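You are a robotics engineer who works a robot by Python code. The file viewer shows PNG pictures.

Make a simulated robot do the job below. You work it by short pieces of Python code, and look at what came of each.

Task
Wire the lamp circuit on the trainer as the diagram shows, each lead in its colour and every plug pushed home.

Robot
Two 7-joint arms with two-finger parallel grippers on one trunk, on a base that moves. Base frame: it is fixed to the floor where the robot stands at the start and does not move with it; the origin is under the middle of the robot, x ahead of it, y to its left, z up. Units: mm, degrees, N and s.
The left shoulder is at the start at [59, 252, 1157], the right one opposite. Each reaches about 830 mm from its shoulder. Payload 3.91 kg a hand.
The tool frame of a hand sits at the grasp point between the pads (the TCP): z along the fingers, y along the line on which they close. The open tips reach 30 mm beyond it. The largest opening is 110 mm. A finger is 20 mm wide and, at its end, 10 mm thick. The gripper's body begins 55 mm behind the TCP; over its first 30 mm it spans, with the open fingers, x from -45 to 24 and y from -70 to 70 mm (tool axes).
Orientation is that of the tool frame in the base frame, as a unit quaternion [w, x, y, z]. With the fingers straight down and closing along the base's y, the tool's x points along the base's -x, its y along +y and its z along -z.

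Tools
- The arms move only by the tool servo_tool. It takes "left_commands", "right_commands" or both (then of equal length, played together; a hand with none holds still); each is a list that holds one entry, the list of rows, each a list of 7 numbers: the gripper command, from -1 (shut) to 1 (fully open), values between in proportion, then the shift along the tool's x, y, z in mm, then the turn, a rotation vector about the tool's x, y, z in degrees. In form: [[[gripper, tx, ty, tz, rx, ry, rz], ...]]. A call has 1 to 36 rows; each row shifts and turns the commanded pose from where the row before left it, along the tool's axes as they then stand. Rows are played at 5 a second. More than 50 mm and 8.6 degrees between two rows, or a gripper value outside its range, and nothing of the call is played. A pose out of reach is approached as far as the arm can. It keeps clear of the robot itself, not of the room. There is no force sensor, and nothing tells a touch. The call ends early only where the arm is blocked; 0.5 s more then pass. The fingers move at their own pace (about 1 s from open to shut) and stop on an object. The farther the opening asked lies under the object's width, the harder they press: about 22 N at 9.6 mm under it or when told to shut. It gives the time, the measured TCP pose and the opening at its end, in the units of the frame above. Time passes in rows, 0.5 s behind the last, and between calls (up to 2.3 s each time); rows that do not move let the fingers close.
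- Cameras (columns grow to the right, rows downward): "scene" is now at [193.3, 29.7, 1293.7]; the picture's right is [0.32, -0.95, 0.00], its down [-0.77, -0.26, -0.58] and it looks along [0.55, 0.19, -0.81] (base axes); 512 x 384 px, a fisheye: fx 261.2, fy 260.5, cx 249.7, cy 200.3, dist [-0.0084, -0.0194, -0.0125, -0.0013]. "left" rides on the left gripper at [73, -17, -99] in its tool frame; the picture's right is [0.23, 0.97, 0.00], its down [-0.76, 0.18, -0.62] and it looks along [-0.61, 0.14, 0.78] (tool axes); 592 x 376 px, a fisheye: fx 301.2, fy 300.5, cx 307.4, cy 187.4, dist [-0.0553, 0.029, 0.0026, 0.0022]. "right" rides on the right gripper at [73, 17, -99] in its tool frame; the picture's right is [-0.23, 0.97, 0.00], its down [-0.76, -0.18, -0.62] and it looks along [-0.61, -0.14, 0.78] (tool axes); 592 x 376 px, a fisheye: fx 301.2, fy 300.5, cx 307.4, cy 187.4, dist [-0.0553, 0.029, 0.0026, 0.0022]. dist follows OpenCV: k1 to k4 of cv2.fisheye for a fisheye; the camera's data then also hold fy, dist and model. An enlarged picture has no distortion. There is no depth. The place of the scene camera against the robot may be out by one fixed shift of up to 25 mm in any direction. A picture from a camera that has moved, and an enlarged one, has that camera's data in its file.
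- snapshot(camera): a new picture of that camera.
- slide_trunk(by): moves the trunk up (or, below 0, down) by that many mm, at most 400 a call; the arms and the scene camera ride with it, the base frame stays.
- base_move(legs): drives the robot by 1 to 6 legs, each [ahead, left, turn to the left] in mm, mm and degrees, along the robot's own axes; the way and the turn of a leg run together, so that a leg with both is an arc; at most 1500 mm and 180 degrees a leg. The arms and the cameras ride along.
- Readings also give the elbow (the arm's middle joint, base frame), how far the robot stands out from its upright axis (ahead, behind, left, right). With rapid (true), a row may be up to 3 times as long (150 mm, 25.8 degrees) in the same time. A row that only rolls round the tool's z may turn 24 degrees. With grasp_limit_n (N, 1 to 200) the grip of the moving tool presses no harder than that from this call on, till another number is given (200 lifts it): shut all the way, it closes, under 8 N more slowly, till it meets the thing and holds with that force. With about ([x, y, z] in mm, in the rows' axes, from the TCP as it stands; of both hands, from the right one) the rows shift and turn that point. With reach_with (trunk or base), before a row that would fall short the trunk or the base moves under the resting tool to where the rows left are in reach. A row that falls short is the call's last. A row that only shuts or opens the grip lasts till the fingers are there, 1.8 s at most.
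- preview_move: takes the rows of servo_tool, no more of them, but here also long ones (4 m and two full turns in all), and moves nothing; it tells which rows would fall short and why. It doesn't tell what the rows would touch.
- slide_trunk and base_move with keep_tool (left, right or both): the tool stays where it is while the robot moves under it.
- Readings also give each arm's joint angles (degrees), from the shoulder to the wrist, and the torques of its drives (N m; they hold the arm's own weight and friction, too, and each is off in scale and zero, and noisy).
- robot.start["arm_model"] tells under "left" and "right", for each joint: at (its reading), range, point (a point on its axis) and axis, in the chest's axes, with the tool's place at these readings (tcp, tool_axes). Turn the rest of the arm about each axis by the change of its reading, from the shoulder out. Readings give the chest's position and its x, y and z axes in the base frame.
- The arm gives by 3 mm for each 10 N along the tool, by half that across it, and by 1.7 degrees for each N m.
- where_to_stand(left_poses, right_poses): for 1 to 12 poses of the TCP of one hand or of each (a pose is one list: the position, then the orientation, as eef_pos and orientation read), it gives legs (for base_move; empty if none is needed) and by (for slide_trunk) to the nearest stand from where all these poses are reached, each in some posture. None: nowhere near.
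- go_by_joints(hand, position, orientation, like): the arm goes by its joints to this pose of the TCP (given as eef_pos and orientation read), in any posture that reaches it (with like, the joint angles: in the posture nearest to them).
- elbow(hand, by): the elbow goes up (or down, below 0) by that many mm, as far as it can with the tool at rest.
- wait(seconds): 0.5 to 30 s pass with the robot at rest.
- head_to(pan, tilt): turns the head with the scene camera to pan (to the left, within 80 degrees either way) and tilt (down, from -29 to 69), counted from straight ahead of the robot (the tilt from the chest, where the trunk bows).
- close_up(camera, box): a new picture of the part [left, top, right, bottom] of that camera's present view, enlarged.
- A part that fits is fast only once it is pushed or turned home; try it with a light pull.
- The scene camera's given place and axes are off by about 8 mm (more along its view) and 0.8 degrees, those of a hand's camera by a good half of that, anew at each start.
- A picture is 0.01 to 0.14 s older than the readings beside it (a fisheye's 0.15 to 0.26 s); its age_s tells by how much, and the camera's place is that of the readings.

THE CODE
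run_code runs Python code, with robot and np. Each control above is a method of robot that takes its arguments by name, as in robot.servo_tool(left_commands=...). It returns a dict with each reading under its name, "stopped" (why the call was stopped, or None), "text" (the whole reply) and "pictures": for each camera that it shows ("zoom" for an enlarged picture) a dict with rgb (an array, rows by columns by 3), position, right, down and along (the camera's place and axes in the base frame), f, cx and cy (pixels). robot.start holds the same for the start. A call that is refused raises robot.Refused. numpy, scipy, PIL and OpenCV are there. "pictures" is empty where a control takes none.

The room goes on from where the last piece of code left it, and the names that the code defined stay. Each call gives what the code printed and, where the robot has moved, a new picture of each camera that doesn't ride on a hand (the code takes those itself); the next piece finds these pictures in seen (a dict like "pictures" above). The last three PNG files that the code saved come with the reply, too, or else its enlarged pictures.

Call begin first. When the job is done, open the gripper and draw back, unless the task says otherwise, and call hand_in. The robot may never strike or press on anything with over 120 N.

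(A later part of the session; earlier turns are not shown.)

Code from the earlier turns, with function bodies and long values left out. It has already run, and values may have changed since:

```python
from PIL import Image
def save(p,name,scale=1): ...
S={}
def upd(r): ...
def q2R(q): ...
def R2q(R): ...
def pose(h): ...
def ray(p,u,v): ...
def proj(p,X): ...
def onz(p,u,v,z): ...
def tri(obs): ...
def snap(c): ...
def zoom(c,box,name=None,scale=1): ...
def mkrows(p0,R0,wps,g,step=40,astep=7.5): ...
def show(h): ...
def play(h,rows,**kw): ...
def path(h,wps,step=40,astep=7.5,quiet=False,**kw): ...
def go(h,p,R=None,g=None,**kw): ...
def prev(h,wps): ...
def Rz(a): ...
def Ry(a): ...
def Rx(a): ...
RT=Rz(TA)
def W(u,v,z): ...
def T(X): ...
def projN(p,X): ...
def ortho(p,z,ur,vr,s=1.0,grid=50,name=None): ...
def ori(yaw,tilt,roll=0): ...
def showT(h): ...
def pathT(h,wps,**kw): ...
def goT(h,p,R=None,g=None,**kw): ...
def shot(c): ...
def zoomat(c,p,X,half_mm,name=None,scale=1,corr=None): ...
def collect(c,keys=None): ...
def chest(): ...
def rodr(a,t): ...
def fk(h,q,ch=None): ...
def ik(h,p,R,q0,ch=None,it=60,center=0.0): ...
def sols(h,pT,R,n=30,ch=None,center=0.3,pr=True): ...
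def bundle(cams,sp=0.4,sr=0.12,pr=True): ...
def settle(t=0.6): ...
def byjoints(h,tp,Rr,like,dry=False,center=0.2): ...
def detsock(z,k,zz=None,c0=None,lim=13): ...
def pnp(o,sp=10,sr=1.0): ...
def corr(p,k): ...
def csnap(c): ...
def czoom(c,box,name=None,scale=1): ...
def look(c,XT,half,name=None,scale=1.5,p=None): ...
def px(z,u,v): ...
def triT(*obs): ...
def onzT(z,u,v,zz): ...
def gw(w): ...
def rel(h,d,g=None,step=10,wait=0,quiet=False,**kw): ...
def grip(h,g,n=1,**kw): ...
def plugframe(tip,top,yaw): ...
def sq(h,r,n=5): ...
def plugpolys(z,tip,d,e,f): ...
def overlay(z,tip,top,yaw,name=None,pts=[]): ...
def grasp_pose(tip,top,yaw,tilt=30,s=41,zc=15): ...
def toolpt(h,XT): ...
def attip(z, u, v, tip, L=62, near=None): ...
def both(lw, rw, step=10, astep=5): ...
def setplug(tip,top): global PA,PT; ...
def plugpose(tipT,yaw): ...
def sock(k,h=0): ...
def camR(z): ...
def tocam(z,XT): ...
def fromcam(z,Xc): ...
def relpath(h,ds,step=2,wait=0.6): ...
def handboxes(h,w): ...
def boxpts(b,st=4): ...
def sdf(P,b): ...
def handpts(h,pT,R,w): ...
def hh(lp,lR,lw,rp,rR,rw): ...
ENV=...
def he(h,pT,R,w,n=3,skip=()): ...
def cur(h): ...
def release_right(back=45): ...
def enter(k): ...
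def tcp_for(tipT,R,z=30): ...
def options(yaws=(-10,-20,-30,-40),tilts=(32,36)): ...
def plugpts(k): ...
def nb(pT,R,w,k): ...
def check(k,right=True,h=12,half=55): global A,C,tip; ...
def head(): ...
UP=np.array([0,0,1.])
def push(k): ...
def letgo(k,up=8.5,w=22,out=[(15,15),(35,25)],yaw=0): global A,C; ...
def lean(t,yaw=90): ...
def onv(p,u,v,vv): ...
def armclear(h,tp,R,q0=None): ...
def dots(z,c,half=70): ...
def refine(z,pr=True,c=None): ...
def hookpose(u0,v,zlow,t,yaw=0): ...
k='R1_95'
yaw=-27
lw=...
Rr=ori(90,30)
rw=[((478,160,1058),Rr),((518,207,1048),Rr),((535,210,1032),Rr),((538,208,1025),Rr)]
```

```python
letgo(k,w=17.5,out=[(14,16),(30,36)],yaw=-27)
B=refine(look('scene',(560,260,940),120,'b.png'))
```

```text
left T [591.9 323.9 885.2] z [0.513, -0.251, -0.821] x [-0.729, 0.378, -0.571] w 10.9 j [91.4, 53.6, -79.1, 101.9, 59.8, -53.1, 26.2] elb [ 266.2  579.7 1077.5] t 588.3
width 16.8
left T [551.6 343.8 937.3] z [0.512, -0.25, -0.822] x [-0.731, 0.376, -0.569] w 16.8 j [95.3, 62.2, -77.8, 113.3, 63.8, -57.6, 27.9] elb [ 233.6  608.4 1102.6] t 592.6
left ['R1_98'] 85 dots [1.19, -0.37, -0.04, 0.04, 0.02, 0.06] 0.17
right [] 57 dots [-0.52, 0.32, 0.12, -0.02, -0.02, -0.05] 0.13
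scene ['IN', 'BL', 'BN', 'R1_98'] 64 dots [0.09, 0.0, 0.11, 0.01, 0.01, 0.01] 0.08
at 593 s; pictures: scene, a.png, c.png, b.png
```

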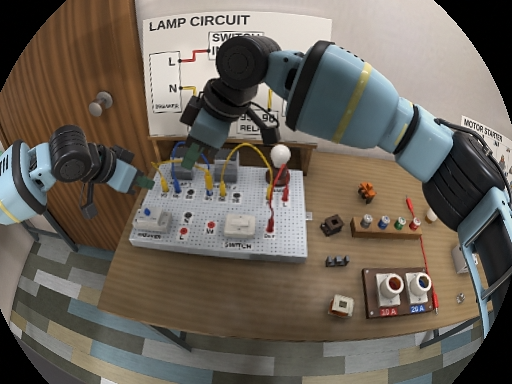

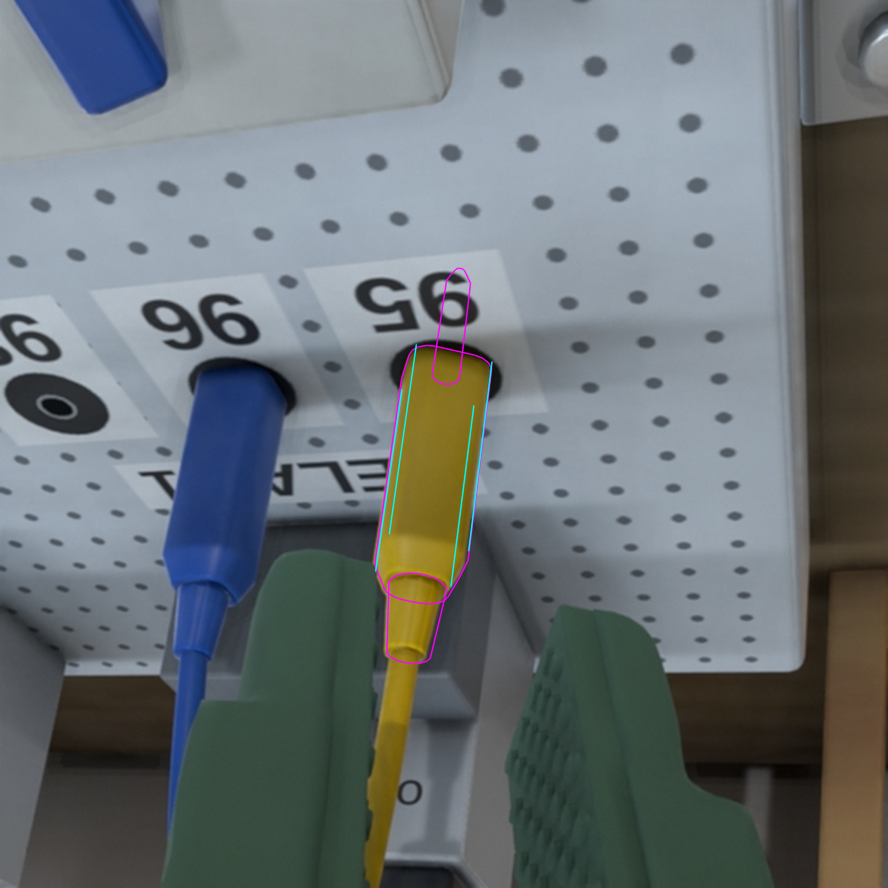

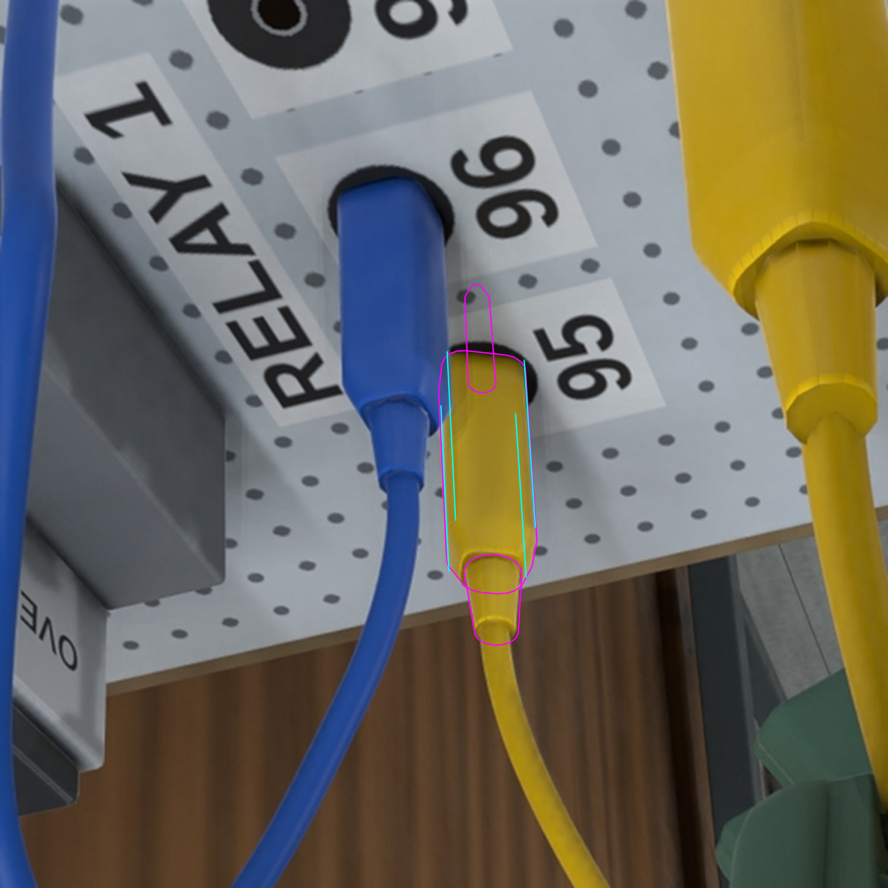

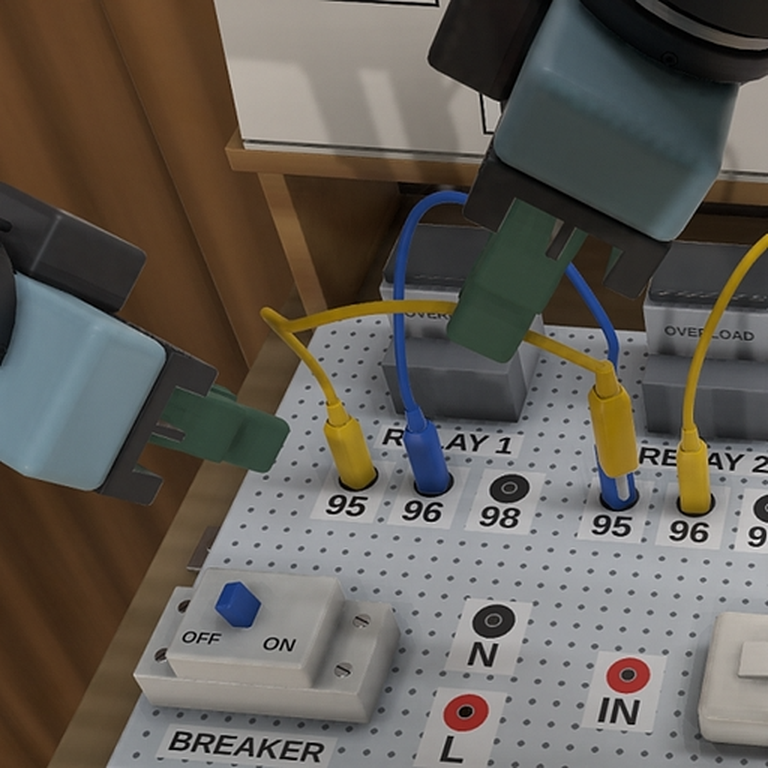

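```python
def search(tips,ryaws,rtilts,lyaws,ltilt=35,L=34,n=12,skip=()):
    res=[]
    for tp in tips:
      for ry in ryaws:
        for rt in rtilts:
            R=ori(ry,rt); Rt=RT.T@R; rp=np.array(tp)-Rt[:,2]*28
            e1=he('right',rp,R,11,1,skip)[0]
            if e1[0]<12: continue
            q,err,m,_=ik('right',W(*rp),R,S['right_joint angles'])
            if err>0.5: continue
            tp_=np.array(tp)+Rt[:,0]*L; ti=tp_-UP*62
            for ly in lyaws:
                gp,gR,e=grasp_pose(ti,tp_,ly,ltilt,s=35.5,zc=22)
                h1=hh(gp,gR,26,rp,R,3)[0]; e2=he('left',gp,gR,26,1,skip)[0]
                res.append((min(e1[0],h1[0]*1.5,e2[0]),tp,ry,rt,ly,e1,h1,e2,round(m)))
    res.sort(key=lambda r:-r[0])
    for r in res[:n]: print(r)
search([(530,245,980),(525,255,985),(515,250,985)],(70,80,90),(55,65,78),(-20,-35,-50),n=25)
```

```text
(3.0, (525, 255, 985), 70, 55, -50, (15.8, 'camarm', 'archR'), (2.0, 'fbase', 'tip'), (38.3, 'body', 'archB'), 34)
(3.0, (515, 250, 985), 70, 55, -50, (20.3, 'camarm', 'archR'), (2.0, 'fbase', 'tip'), (47.5, 'body', 'archB'), 35)
(-12.450000000000001, (525, 255, 985), 70, 55, -35, (15.8, 'camarm', 'archR'), (-8.3, 'body', 'body'), (45.2, 'tip', 'breaker'), 34)
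(-12.450000000000001, (515, 250, 985), 70, 55, -35, (20.3, 'camarm', 'archR'), (-8.3, 'body', 'body'), (48.2, 'tip', 'breaker'), 35)
(-30.450000000000003, (525, 255, 985), 70, 55, -20, (15.8, 'camarm', 'archR'), (-20.3, 'body', 'body'), (44.1, 'tip', 'breaker'), 34)
(-30.450000000000003, (515, 250, 985), 70, 55, -20, (20.3, 'camarm', 'archR'), (-20.3, 'body', 'body'), (47.0, 'tip', 'breaker'), 35)
at 593 s; pictures: none, as the robot has not moved
```

```python
pathT('left',[((515,362,965),ori(-35,35)),((455,345,985),ori(-55,38))],step=12); grip('left',gw(80),2); settle(0.8)
A=refine(look('left',(550,150,940),150,'a.png')); B=refine(look('scene',(550,150,940),170,'b.png'))
```

```text
left T [453.3 344.5 985.7] z [0.355, -0.503, -0.788] x [-0.454, 0.644, -0.616] w 16.8 j [94.9, 77.8, -72.7, 126.0, 91.0, -53.1, -9.1] elb [ 155.7  648.2 1131.6] t 595.1
width 79.4
left ['IN', 'BL', 'BN', 'R1_98'] 0 dots [0.16, -0.82, -0.38, 0.03, -0.02, 0.02] 0.2
scene ['IN', 'BL', 'BN', 'R2_98', 'R1_98'] 30 dots [0.12, -0.05, 0.23, 0.01, 0.01, -0.01] 0.15
at 597 s; pictures: scene, a.png, b.png
```

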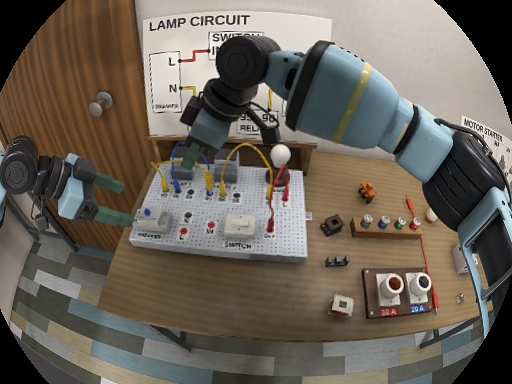

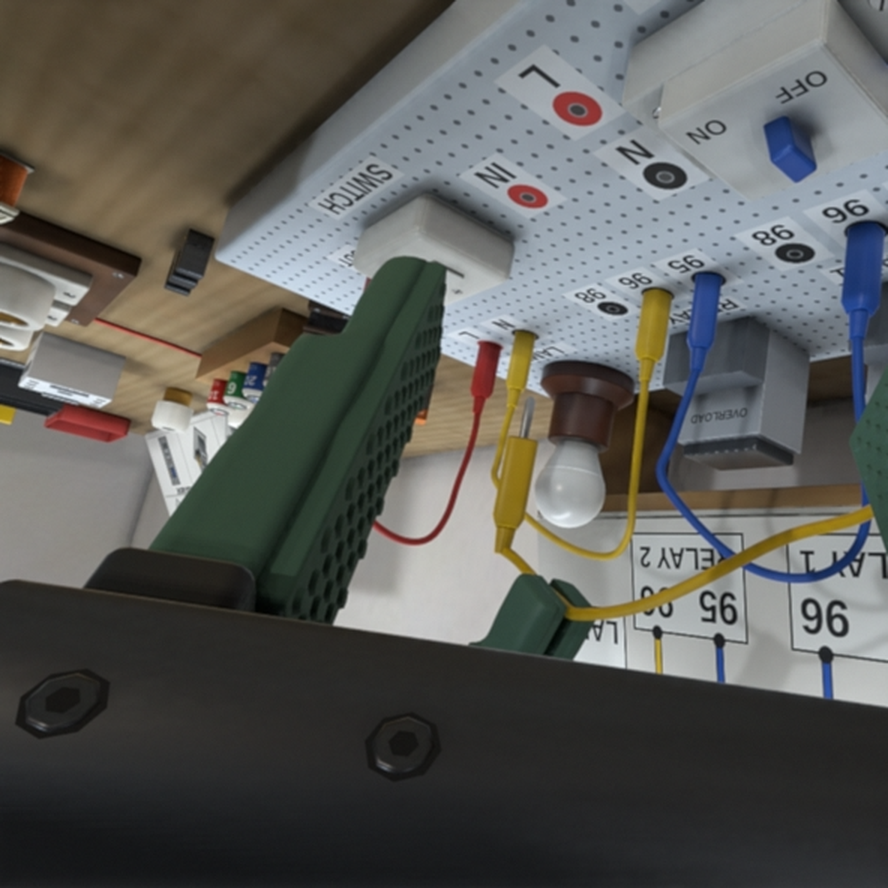

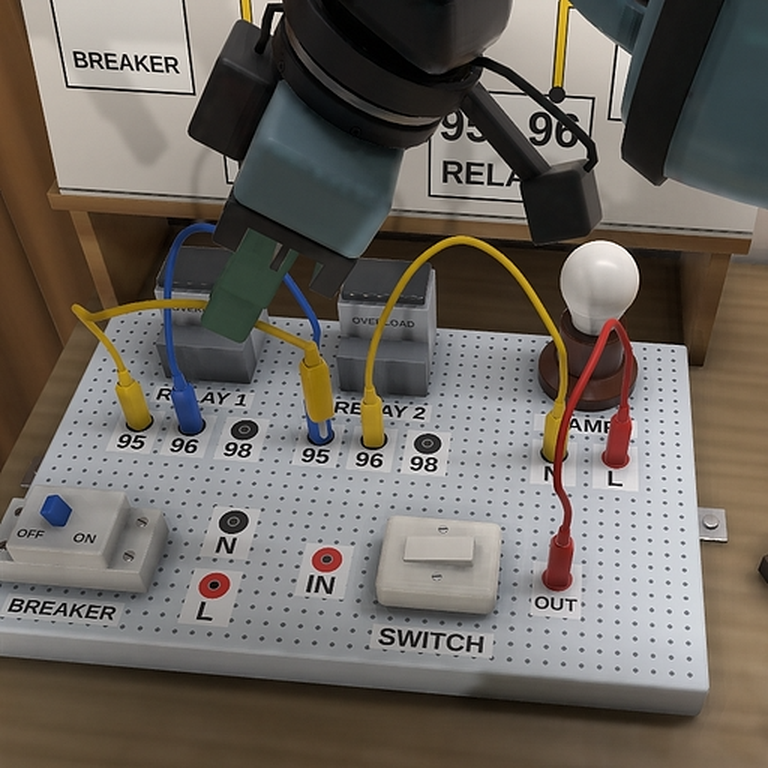

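```python
goT('left',(450,335,985),ori(-72,38),step=12); settle(0.8)
A=refine(look('left',(550,100,940),130,'a.png'))
```

```text
left T [451.5 335.6 985.1] z [0.188, -0.586, -0.788] x [-0.239, 0.752, -0.615] w 79.4 j [97.0, 74.6, -74.1, 119.7, 105.0, -58.1, -33.3] elb [ 171.8  642.3 1131.5] t 598.2
left ['IN', 'R2_98'] 0 dots [0.17, 1.38, 0.36, -0.04, 0.01, -0.0] 0.13
at 599 s; pictures: scene, a.png
```

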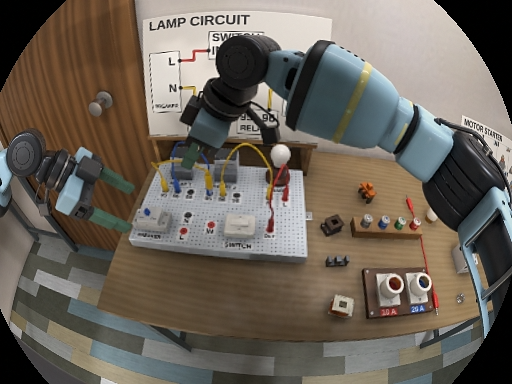

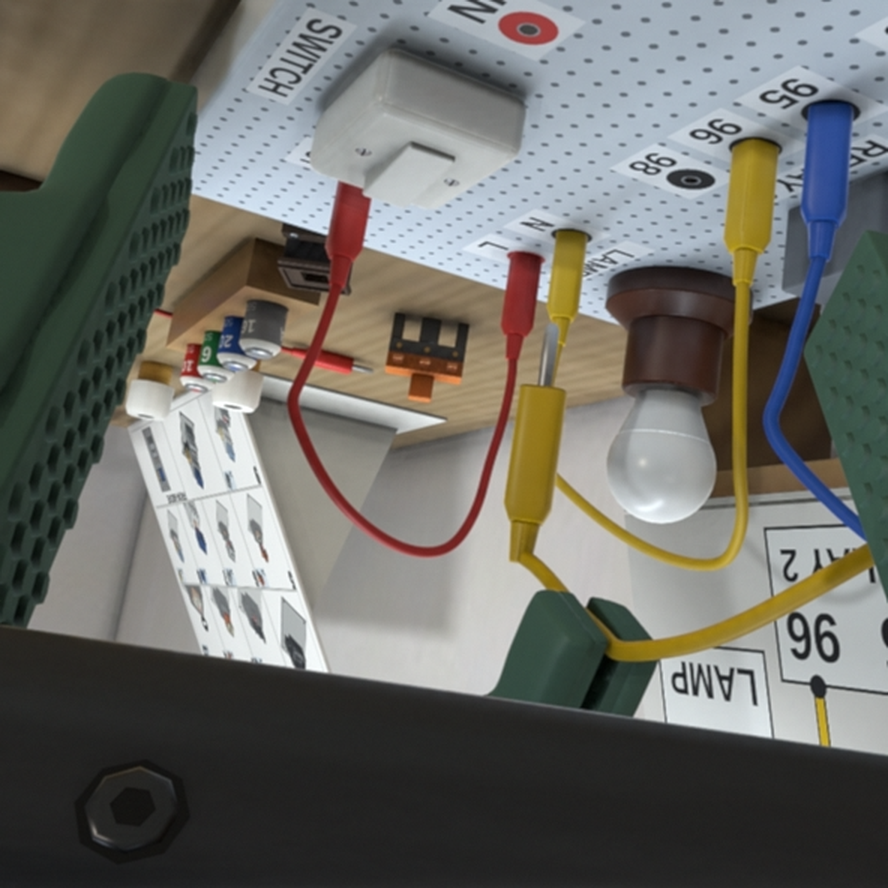

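```python
from scipy.optimize import least_squares
from scipy.interpolate import CubicSpline
def fitarch(P0,P1,views,h=95,n=5):
    ts=np.linspace(0,1,n+2); P0=np.array(P0,float); P1=np.array(P1,float)
    X0=np.array([P0+(P1-P0)*(1-np.cos(np.pi*t))/2+UP*h*np.sin(np.pi*t) for t in ts[1:-1]])
    tt=np.linspace(0,1,300)
    def curve(x): return CubicSpline(ts,np.vstack([P0,x.reshape(-1,3),P1]))(tt)
    def f(x):
        Cv=curve(x); r=[]
        for z,pts in views:
            uv=(projN(z,Cv@RT.T)+.5)*z['s']-.5
            r+=[np.linalg.norm(uv-np.array(p),axis=1).min() for p in pts]
        d=np.linalg.norm(np.diff(np.vstack([P0,x.reshape(-1,3),P1]),axis=0),axis=1)
        return np.r_[r,(d-226/(n+1)*0.97)*0.5]
    s=least_squares(f,X0.ravel(),diff_step=1e-3); print('rms',np.sqrt(np.mean(s.fun**2)).round(2)); return curve(s.x)
cR=fitarch(sock('OUT',44),sock('LL',44),[(A,[(325,320),(305,370),(294,405),(305,445),(335,495),(380,538),(430,552),(465,530),(485,480),(503,420)]),(B,[(566,505),(557,480),(560,440),(572,390),(590,350),(612,322),(625,335),(629,375)])])
print(cR[::25].round())
cY=fitarch(sock('R2_96',44),sock('LN',44),[(A,[(741,330),(739,420),(741,510),(730,560),(700,565),(640,545),(590,510),(560,482)]),(B,[(372,350),(385,310),(415,265),(463,240),(505,260),(540,305),(562,350),(561,385)])])
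print(cY[::25].round())
def addarch(name,cv,m=10):
    for k_ in [k_ for k_ in ENV if k_.startswith(name)]: del ENV[k_]
    for i,seg in enumerate(np.array_split(cv,m)): ENV[f'{name}{i}']=[(seg[:,j].min()-2.5,seg[:,j].max()+2.5) for j in range(3)]
addarch('archR',cR); addarch('archY1',cY)
search([(530,245,980),(525,250,990),(535,240,995)],(75,90,100),(60,72,85),(-25,-40,-55),n=25)
```

```text
rms 2.03
[[514.  65. 893.]
 [509.  65. 916.]
 [506.  69. 935.]
 [509.  71. 951.]
 [521.  70. 964.]
 [541.  65. 975.]
 [563.  57. 979.]
 [579.  49. 974.]
 [589.  43. 961.]
 [596.  38. 945.]
 [600.  35. 928.]
 [602.  34. 910.]]
rms 3.87
[[602. 177. 893.]
 [602. 177. 913.]
 [615. 167. 935.]
 [627. 156. 957.]
 [629. 149. 971.]
 [614. 152. 975.]
 [605. 153. 975.]
 [619. 141. 976.]
 [633. 120. 974.]
 [626.  99. 965.]
 [607.  80. 947.]
 [594.  69. 923.]]
(7.800000000000001, (530, 245, 980), 75, 60, -55, (15.8, 'camarm', 'archR3'), (5.2, 'fbase', 'tip'), (23.9, 'body', 'archB'), 37)
(7.800000000000001, (525, 250, 990), 75, 60, -55, (23.0, 'cam', 'archR2'), (5.2, 'fbase', 'tip'), (32.3, 'body', 'archB'), 36)
(6.300000000000001, (530, 245, 980), 75, 60, -40, (15.8, 'camarm', 'archR3'), (4.2, 'fbase', 'tip'), (40.7, 'body', 'archB'), 37)
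(6.300000000000001, (525, 250, 990), 75, 60, -40, (23.0, 'cam', 'archR2'), (4.2, 'fbase', 'tip'), (46.8, 'tip', 'archB'), 36)
(-16.65, (530, 245, 980), 75, 60, -25, (15.8, 'camarm', 'archR3'), (-11.1, 'body', 'body'), (44.4, 'tip', 'breaker'), 37)
(-16.65, (525, 250, 990), 75, 60, -25, (23.0, 'cam', 'archR2'), (-11.1, 'body', 'body'), (48.9, 'tip', 'breaker'), 36)
at 599 s; pictures: none, as the robot has not moved
```

```python
for k_ in [k_ for k_ in ENV if k_.startswith('archY1')]: del ENV[k_]
ENV['archY1']=[(592,635),(62,184),(893,985)]
for lt in (36,40):
    print(lt); search([(525,250,985),(520,255,990)],(55,65,75),(62,70,80),(-45,-60),ltilt=lt,n=8)
```

```text
36
(18.299999999999997, (520, 255, 990), 65, 80, -60, (20.3, 'wrist', 'archR2'), (12.2, 'fbase', 'tip'), (31.5, 'body', 'archB'), 36)
(16.950000000000003, (525, 250, 985), 65, 70, -60, (26.1, 'wrist', 'archR3'), (11.3, 'fbase', 'tip'), (25.6, 'body', 'archB'), 38)
(16.950000000000003, (520, 255, 990), 65, 70, -60, (34.6, 'wrist', 'archR3'), (11.3, 'fbase', 'tip'), (32.7, 'body', 'archB'), 37)
(16.5, (520, 255, 990), 75, 70, -60, (18.8, 'camarm', 'archR2'), (11.0, 'body', 'tip'), (30.8, 'body', 'archB'), 38)
(16.200000000000003, (525, 250, 985), 55, 80, -60, (24.4, 'body', 'archR3'), (10.8, 'fbase', 'mid'), (24.8, 'body', 'archB'), 34)
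(16.200000000000003, (520, 255, 990), 55, 80, -60, (33.0, 'body', 'archR3'), (10.8, 'fbase', 'mid'), (32.5, 'body', 'archB'), 34)
(15.899999999999999, (520, 255, 990), 75, 70, -45, (18.8, 'camarm', 'archR2'), (10.6, 'fbase', 'tip'), (43.4, 'tip', 'breaker'), 38)
(14.700000000000001, (525, 250, 985), 55, 70, -60, (42.4, 'body', 'archR3'), (9.8, 'fbase', 'tip'), (27.3, 'body', 'archB'), 35)
40
(21.299999999999997, (525, 250, 985), 55, 80, -60, (24.4, 'body', 'archR3'), (14.2, 'fbase', 'mid'), (28.4, 'body', 'archB'), 34)
(21.299999999999997, (520, 255, 990), 55, 80, -60, (33.0, 'body', 'archR3'), (14.2, 'fbase', 'mid'), (36.1, 'body', 'archB'), 34)
(20.3, (520, 255, 990), 65, 80, -60, (20.3, 'wrist', 'archR2'), (14.8, 'fbase', 'tip'), (35.1, 'body', 'archB'), 36)
(20.1, (525, 250, 985), 65, 70, -60, (26.1, 'wrist', 'archR3'), (13.4, 'fbase', 'tip'), (28.2, 'body', 'archB'), 38)
(20.1, (520, 255, 990), 65, 70, -60, (34.6, 'wrist', 'archR3'), (13.4, 'fbase', 'tip'), (35.6, 'body', 'archB'), 37)
(19.049999999999997, (520, 255, 990), 65, 80, -45, (20.3, 'wrist', 'archR2'), (12.7, 'fbase', 'mid'), (39.5, 'tip', 'breaker'), 36)
(18.8, (520, 255, 990), 75, 70, -45, (18.8, 'camarm', 'archR2'), (12.7, 'fbase', 'tip'), (43.5, 'tip', 'breaker'), 38)
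(18.8, (520, 255, 990), 75, 70, -60, (18.8, 'camarm', 'archR2'), (13.3, 'body', 'tip'), (33.6, 'body', 'archB'), 38)
at 599 s; pictures: none, as the robot has not moved
```

```python
def rtips(tp,yaw,tilt):
    R=ori(yaw,tilt); return np.array(tp,float)-T(R[:,2])*28 if False else np.array(tp,float)-(RT.T@R)[:,2]*28,R
goT('left',(455,335,975),ori(-50,36),step=12)
wps=[rtips((530,235,1000),80,42),rtips((524,248,995),70,56),rtips((522,252,988),68,70)]
for p,R in wps: print(he('right',p,R,3,2),hh(*cur('left')[:2],80,p,R,3)[:1])
pathT('right',wps,step=7,astep=3.5); settle(3)
A=refine(look('left',(518,242,925),60,'a.png')); B=refine(look('scene',(525,250,940),90,'b.png')); C=refine(look('right',(518,242,925),50,'c.png'))
```

```text
left T [454.8 334.9 974.8] z [0.382, -0.453, -0.806] x [-0.523, 0.613, -0.592] w 79.4 j [96.2, 75.8, -75.4, 128.0, 83.2, -53.8, 2.3] elb [ 168.9  642.2 1131.7] t 600.0
[(39.0, 'cam', 'archR3'), (44.0, 'cam', 'archR4')] [(102.1, 'tip', 'tip')]
[(41.0, 'cam', 'archR2'), (45.9, 'cam', 'archR3')] [(86.9, 'tip', 'tip')]
[(26.6, 'wrist', 'archR3'), (35.4, 'camarm', 'archR2')] [(80.5, 'tip', 'mid')]
right T [511.8 228.2 998.3] z [0.352, 0.871, -0.344] x [-0.128, -0.319, -0.939] w 3.2 j [90.5, 14.8, -77.6, 99.0, 45.5, -31.3, 23.2] elb [ 366.4 -229.4 1030.1] t 603.4
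left ['IN', 'BN'] 102 dots [0.9, -0.76, -0.45, 0.07, 0.0, 0.07] 0.12
scene ['IN', 'BL', 'BN'] 46 dots [-0.02, -0.16, 0.21, 0.01, 0.02, 0.01] 0.06
right [] 28 dots [0.35, -0.29, -0.12, 0.02, -0.01, 0.02] 0.13
at 606 s; pictures: scene, a.png, b.png, c.png
```

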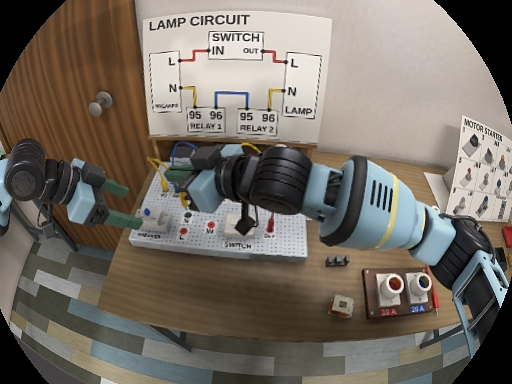

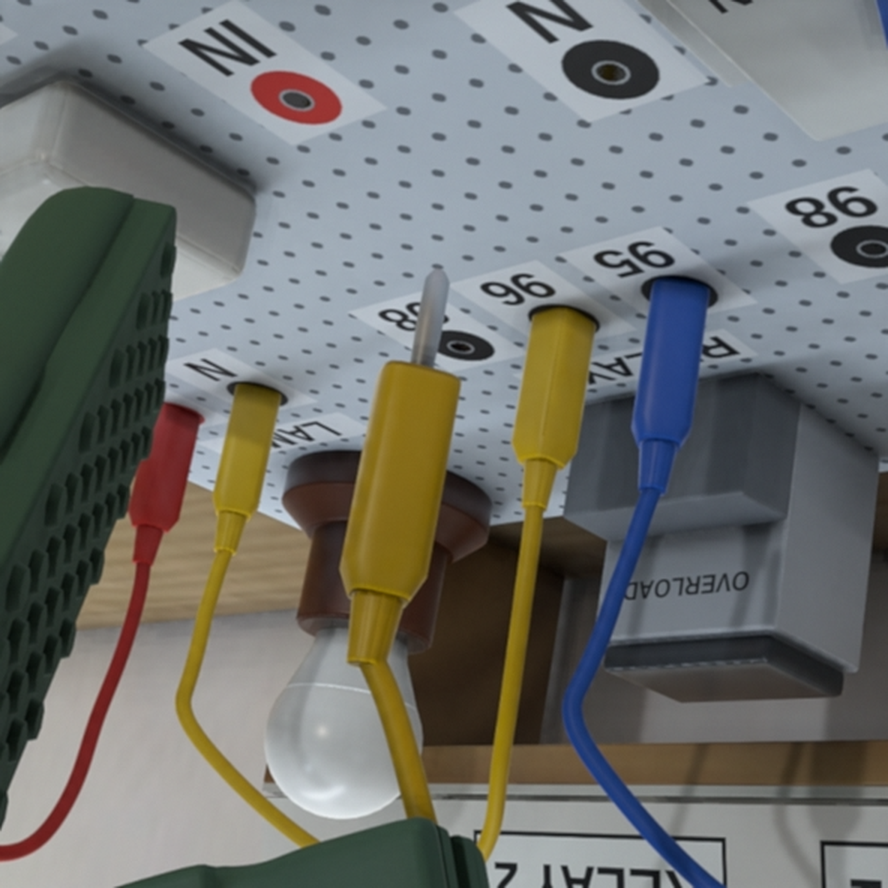

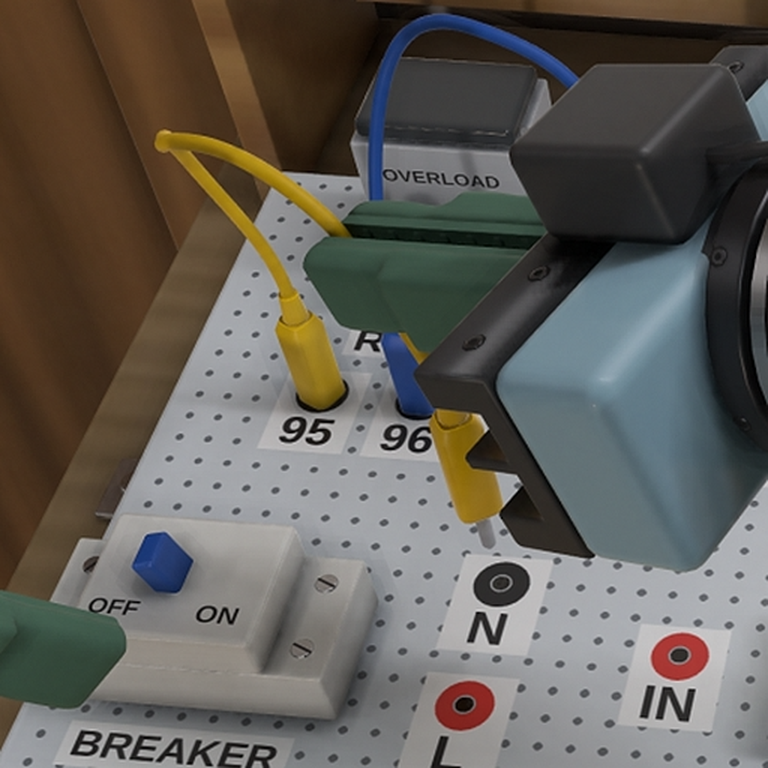

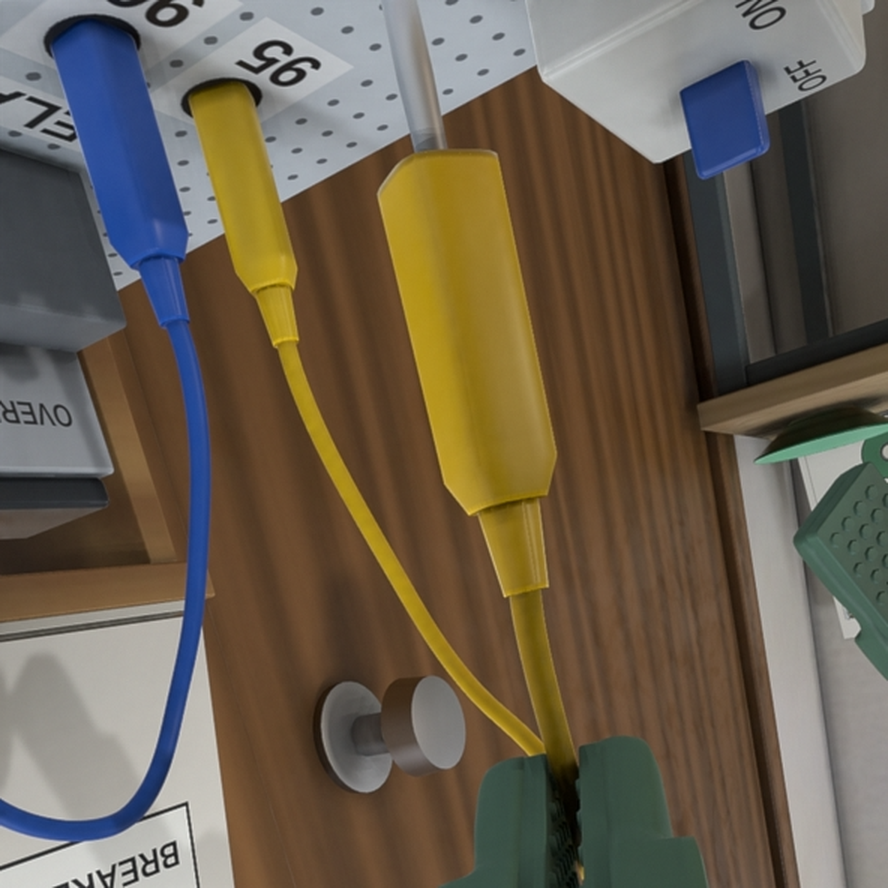

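```python
r1=triT((A,438,268),(B,489,547)); r2=triT((A,367,660),(C,527,592)); print(r1,r2); tip,top=r1[0],r2[0]; print(np.linalg.norm(tip-top))
ims=[]
for yaw in (-55,-45,-35):
    a=overlay(A,tip,top,yaw)[250:700,300:520]; c=overlay(C,tip,top,yaw)[120:620,360:580]; ims.append(np.vstack([a,c]))
Image.fromarray(np.hstack(ims)).save('o.png')
options(yaws=(-40,-48,-55),tilts=(36,39))
```

```text
(array([513.2, 235.3, 893.3]), [0.1, 0.1]) (array([513.5, 235.5, 955.3]), [0.2, 0.2])
61.936474218182504
-40 36 [503.5 243.8 946.7] [(0.4, 'body', 'body')] [(0.4, 'body', 'body')] [(45.0, 'tip', 'breaker'), (54.0, 'tip', 'archB')] [(35.4, 'tip', 'breaker')] 22
-40 39 [502.8 244.4 946. ] [(3.7, 'body', 'body')] [(3.7, 'body', 'body')] [(45.1, 'tip', 'breaker'), (54.0, 'tip', 'archB')] [(35.3, 'tip', 'breaker')] 20
-48 36 [504.8 245.1 946.6] [(4.3, 'fbase', 'tip')] [(1.5, 'fbase', 'tip')] [(45.2, 'body', 'archB'), (46.2, 'tip', 'breaker')] [(34.5, 'tip', 'lever')] 24
-48 39 [504.2 245.8 945.9] [(6.4, 'fbase', 'tip')] [(3.8, 'fbase', 'tip')] [(46.4, 'tip', 'breaker'), (48.0, 'body', 'archB')] [(34.8, 'tip', 'lever')] 23
-55 36 [506.  246.1 946.6] [(4.9, 'fbase', 'tip')] [(0.2, 'fbase', 'tip')] [(37.2, 'body', 'archB'), (47.4, 'tip', 'breaker')] [(33.4, 'tip', 'lever')] 27
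-55 39 [505.5 246.8 945.9] [(6.8, 'fbase', 'tip')] [(2.6, 'fbase', 'tip')] [(39.3, 'body', 'archB'), (47.7, 'tip', 'breaker')] [(33.7, 'tip', 'lever')] 26
at 606 s; pictures: o.png
```

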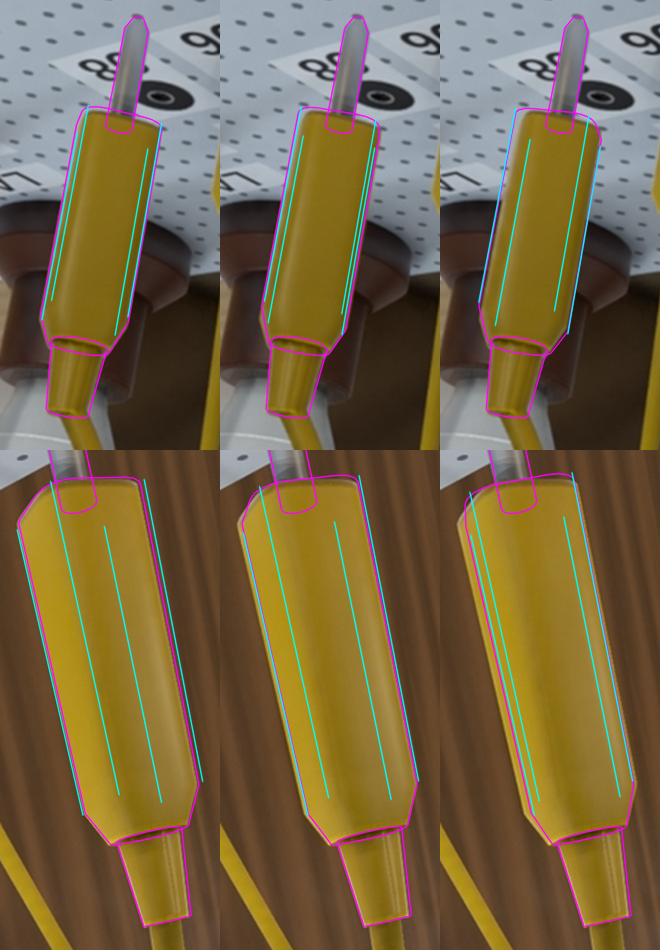

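```python
gp,gR,e=grasp_pose(tip,top,-52,39,s=35.5,zc=22)
rp,rR=cur('right')[:2]
for d in (45,30,20,10,0): print(d,hh(gp-e*d,gR,26,rp,rR,3)[:1],he('left',gp-e*d,gR,26,1))
grip('left',gw(26),2)
pathT('left',[(gp-e*60+UP*10,gR),(gp-e*30,gR)],step=10); settle(0.6); pathT('left',[(gp,gR)],step=5); settle(0.8); showT('left')
A=refine(look('left',tip+[0,0,30],50)); overlay(A,tip,top,-55,'a.png'); C=refine(look('right',tip+[0,0,50],50)); overlay(C,tip,top,-55,'c.png'); print(toolpt('left',tip),toolpt('left',top))
```

```text
45 [(41.6, 'mid', 'tip')] [(34.1, 'tip', 'lever')]
30 [(29.0, 'fbase', 'tip')] [(36.0, 'tip', 'breaker')]
20 [(21.3, 'fbase', 'tip')] [(38.5, 'tip', 'breaker')]
10 [(13.7, 'fbase', 'tip')] [(42.3, 'tip', 'breaker')]
0 [(6.5, 'fbase', 'tip')] [(43.0, 'body', 'archB')]
width 25.6
left T [486.2 269.  944.4] z [0.381, -0.491, -0.783] x [-0.484, 0.616, -0.621] w 25.6 j [94.6, 63.0, -78.7, 122.8, 73.3, -51.2, 9.2] elb [ 229.8  610.  1101.4] t 609.9
left T [505.5 247.7 945.2] z [0.383, -0.497, -0.779] x [-0.483, 0.611, -0.627] w 25.6 j [95.1, 57.8, -78.3, 119.1, 72.5, -52.3, 10.4] elb [ 250.5  595.8 1097.9] t 612.0
left T [505.3 247.4 945.1] z [0.383, -0.497, -0.779] x [-0.483, 0.611, -0.627] w 25.6 j [95.0, 57.9, -78.3, 119.1, 72.4, -52.2, 10.4] elb [ 250.5  595.8 1097.9] t 612.8
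left ['IN', 'BN'] 122 dots [-0.44, -0.11, -0.01, -0.01, -0.0, 0.02] 0.15
right [] 24 dots [0.36, -0.2, -0.19, 0.02, 0.0, 0.02] 0.15
[21.3 -0.9 49.3] [-17.6  -1.    1.1]
at 613 s; pictures: scene, a.png, c.png
```

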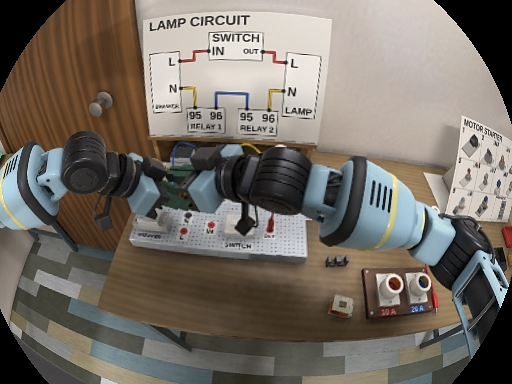

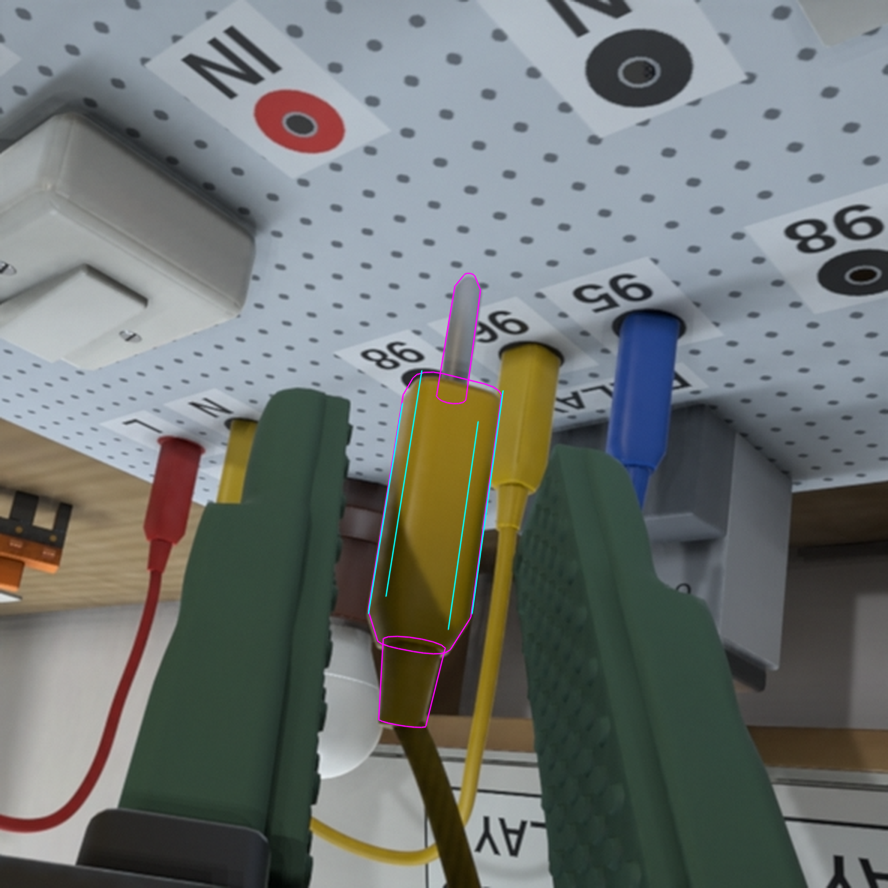

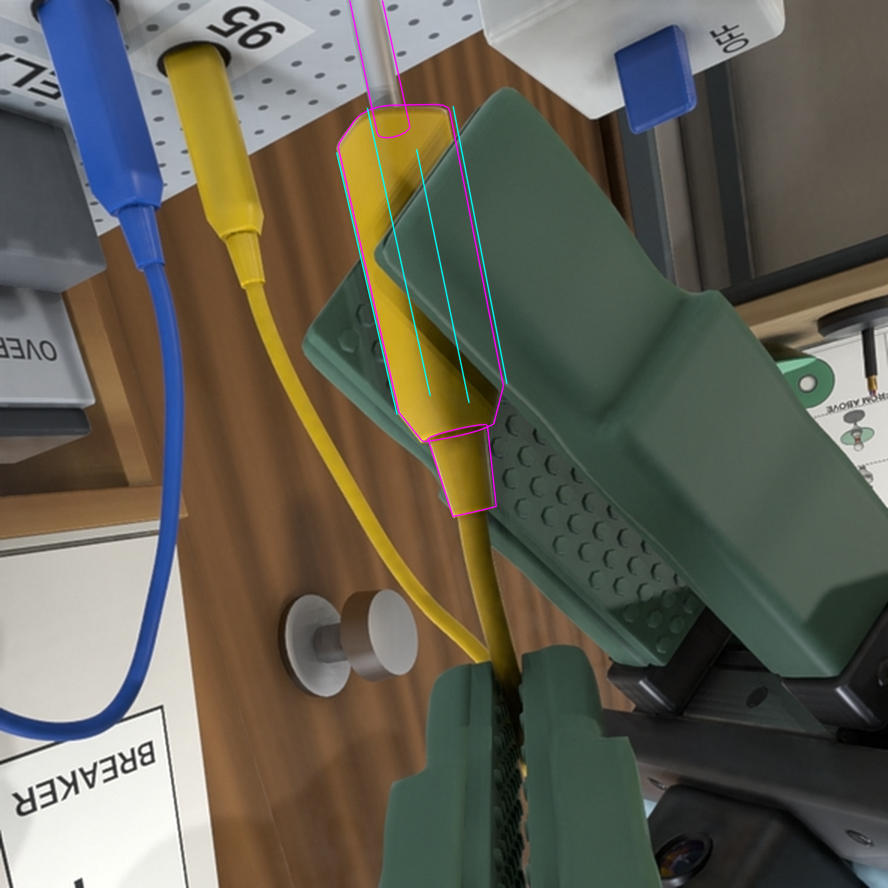

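```python
grip('left',gw(17),2); grip('left',-1,2)
assert 9<S['left_gripper_width']<14.5
rp,rR=cur('right')[:2]; Rt=RT.T@rR
print(he('right',rp-Rt[:,2]*45,rR,11,2))
release_right(45)
wps=[((485,165,1005),ori(62,55)),((478,160,975),ori(58,40))]
for p,R in wps: print(he('right',p,R,60,2),hh(*cur('left')[:2],12,np.array(p),R,60)[:1])
k='BN'
setplug(tip,top)
for yaw in (0,-10,-20,-30):
    p,R=plugpose(sock(k,-18.5),yaw); p2,_=plugpose(sock(k,10),yaw)
    print(yaw,p,he('left',p,R,20,4),hh(p2,R,12,np.array(wps[-1][0]),wps[-1][1],60)[:1],ik('left',W(*p),R,S['left_joint angles'])[1:3])
B=look('scene',(545,270,940),100,'b.png')
```

```text
width 16.3
width 11.0
[(40.9, 'body', 'archR4'), (40.9, 'wrist', 'archR3')]
width 11.2
right T [ 496.1  188.9 1013.1] z [0.35, 0.871, -0.346] x [-0.129, -0.321, -0.938] w 11.2 j [90.1, 21.7, -76.0, 107.8, 46.3, -33.6, 24.2] elb [ 354.3 -276.  1032.1] t 617.2
[(40.0, 'body', 'archR4'), (42.1, 'body', 'archR3')] [(21.2, 'body', 'tip')]
[(26.9, 'body', 'archR3'), (33.5, 'body', 'archR4')] [(30.6, 'body', 'fbase')]
PT [21.4 -0.9 49.1] PA [0.633, 0.004, 0.774] angle 39.3
0 [519.  245.8 882. ] [(3.4, 'tip', 'board'), (4.3, 'fbase', 'breaker'), (27.2, 'body', 'lever'), (31.2, 'tip', 'table')] [(-7.1, 'body', 'fbase')] (np.float64(1.9869336220578885e-06), np.float64(23.422539815109516))
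-10 [519.4 248.3 882. ] [(1.1, 'fbase', 'breaker'), (3.4, 'tip', 'board'), (18.8, 'body', 'lever'), (31.2, 'tip', 'table')] [(-4.7, 'body', 'tip')] (np.float64(0.00029100887258299776), np.float64(22.919596678174628))
-20 [520.2 250.7 882. ] [(1.1, 'fbase', 'breaker'), (3.4, 'tip', 'board'), (15.2, 'body', 'lever'), (31.2, 'tip', 'table')] [(-2.5, 'body', 'tip')] (np.float64(7.368377242024649e-06), np.float64(23.578600525580484))
-30 [521.5 253.  882. ] [(1.1, 'fbase', 'breaker'), (3.4, 'tip', 'board'), (15.2, 'body', 'lever'), (31.2, 'tip', 'table')] [(4.2, 'body', 'tip')] (np.float64(5.258706740765599e-05), np.float64(25.366031910307342))
at 617 s; pictures: scene, b.png
```

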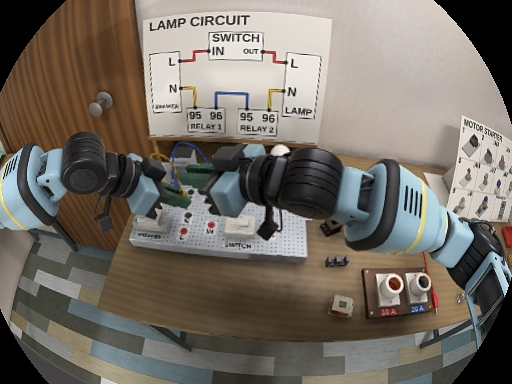

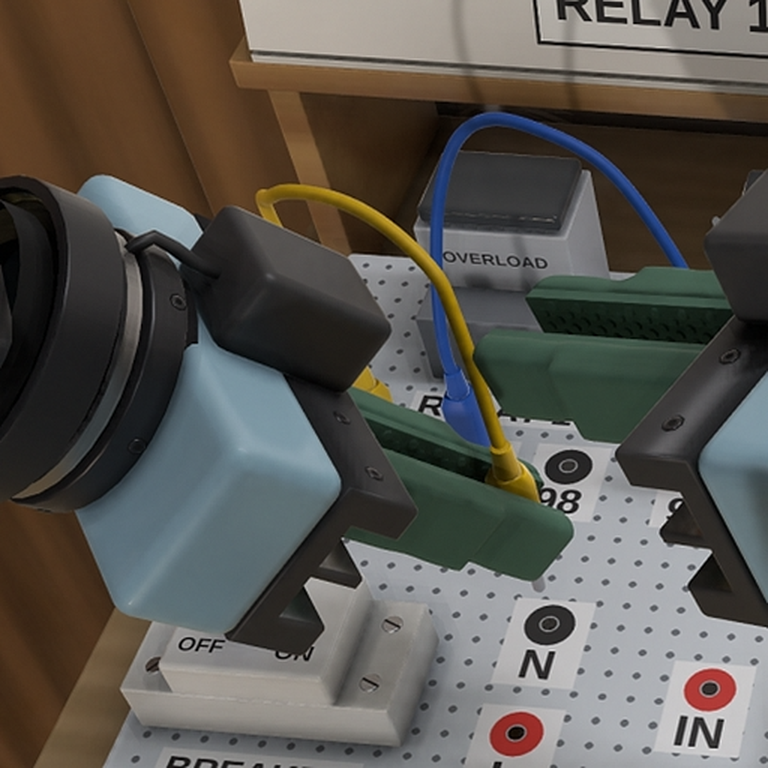

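```python
RS=((478,118,1000),ori(68,36))
wps=[((485,150,1020),ori(66,52)),RS]
p2,R2=plugpose(sock(k,12),0)
for p,R in wps: print(he('right',p,R,50,2),hh(*cur('left')[:2],12,np.array(p),R,50)[:1],hh(p2,R2,12,np.array(p),R,50)[:1])
pathT('right',wps,step=10,astep=4); grip('right',gw(50),2)
lw=[plugpose((520,238,892),-28),plugpose((528,243,880),0),plugpose(sock(k,14),0)]
for p,R in lw: print(he('left',p,R,12,2),hh(p,R,12,*cur('right')[:2],50)[:1])
pathT('left',lw,step=6,astep=4); settle(0.8)
A=refine(look('left',sock(k,35),55,'a.png')); C=refine(look('right',sock(k,35),55,'c.png'))
```

```text
[(53.9, 'body', 'archR4'), (59.3, 'fbase', 'archR3')] [(36.1, 'body', 'tip')] [(-4.8, 'body', 'tip')]
[(27.3, 'mid', 'archR3'), (31.2, 'fbase', 'archR4')] [(67.7, 'body', 'tip')] [(21.3, 'body', 'tip')]
right T [ 476.4  118.8 1000.4] z [0.215, 0.546, -0.81] x [-0.306, -0.75, -0.587] w 11.2 j [107.4, 24.4, -82.1, 109.2, 74.8, -62.2, 18.1] elb [ 375.2 -285.8 1118.5] t 619.5
width 50.2
[(43.5, 'tip', 'breaker'), (53.3, 'tip', 'archB')] [(43.3, 'body', 'tip')]
[(31.1, 'tip', 'breaker'), (51.8, 'tip', 'archB')] [(20.8, 'body', 'tip')]
[(21.6, 'tip', 'breaker'), (35.9, 'tip', 'board')] [(22.7, 'body', 'tip')]
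left T [518.6 245.1 914.3] z [0.636, -0.004, -0.772] x [-0.772, 0.004, -0.636] w 11.0 j [89.4, 44.1, -78.7, 123.0, 32.7, -84.3, 76.6] elb [ 299.1  538.5 1047.3] t 624.0
left ['IN', 'BL', 'BN'] 115 dots [-0.13, -0.79, 0.62, -0.12, 0.02, 0.03] 0.26
right ['BL', 'BN', 'R1_98'] 87 dots [0.32, -0.15, -0.09, 0.02, 0.0, -0.0] 0.12
at 625 s; pictures: scene, a.png, c.png
```

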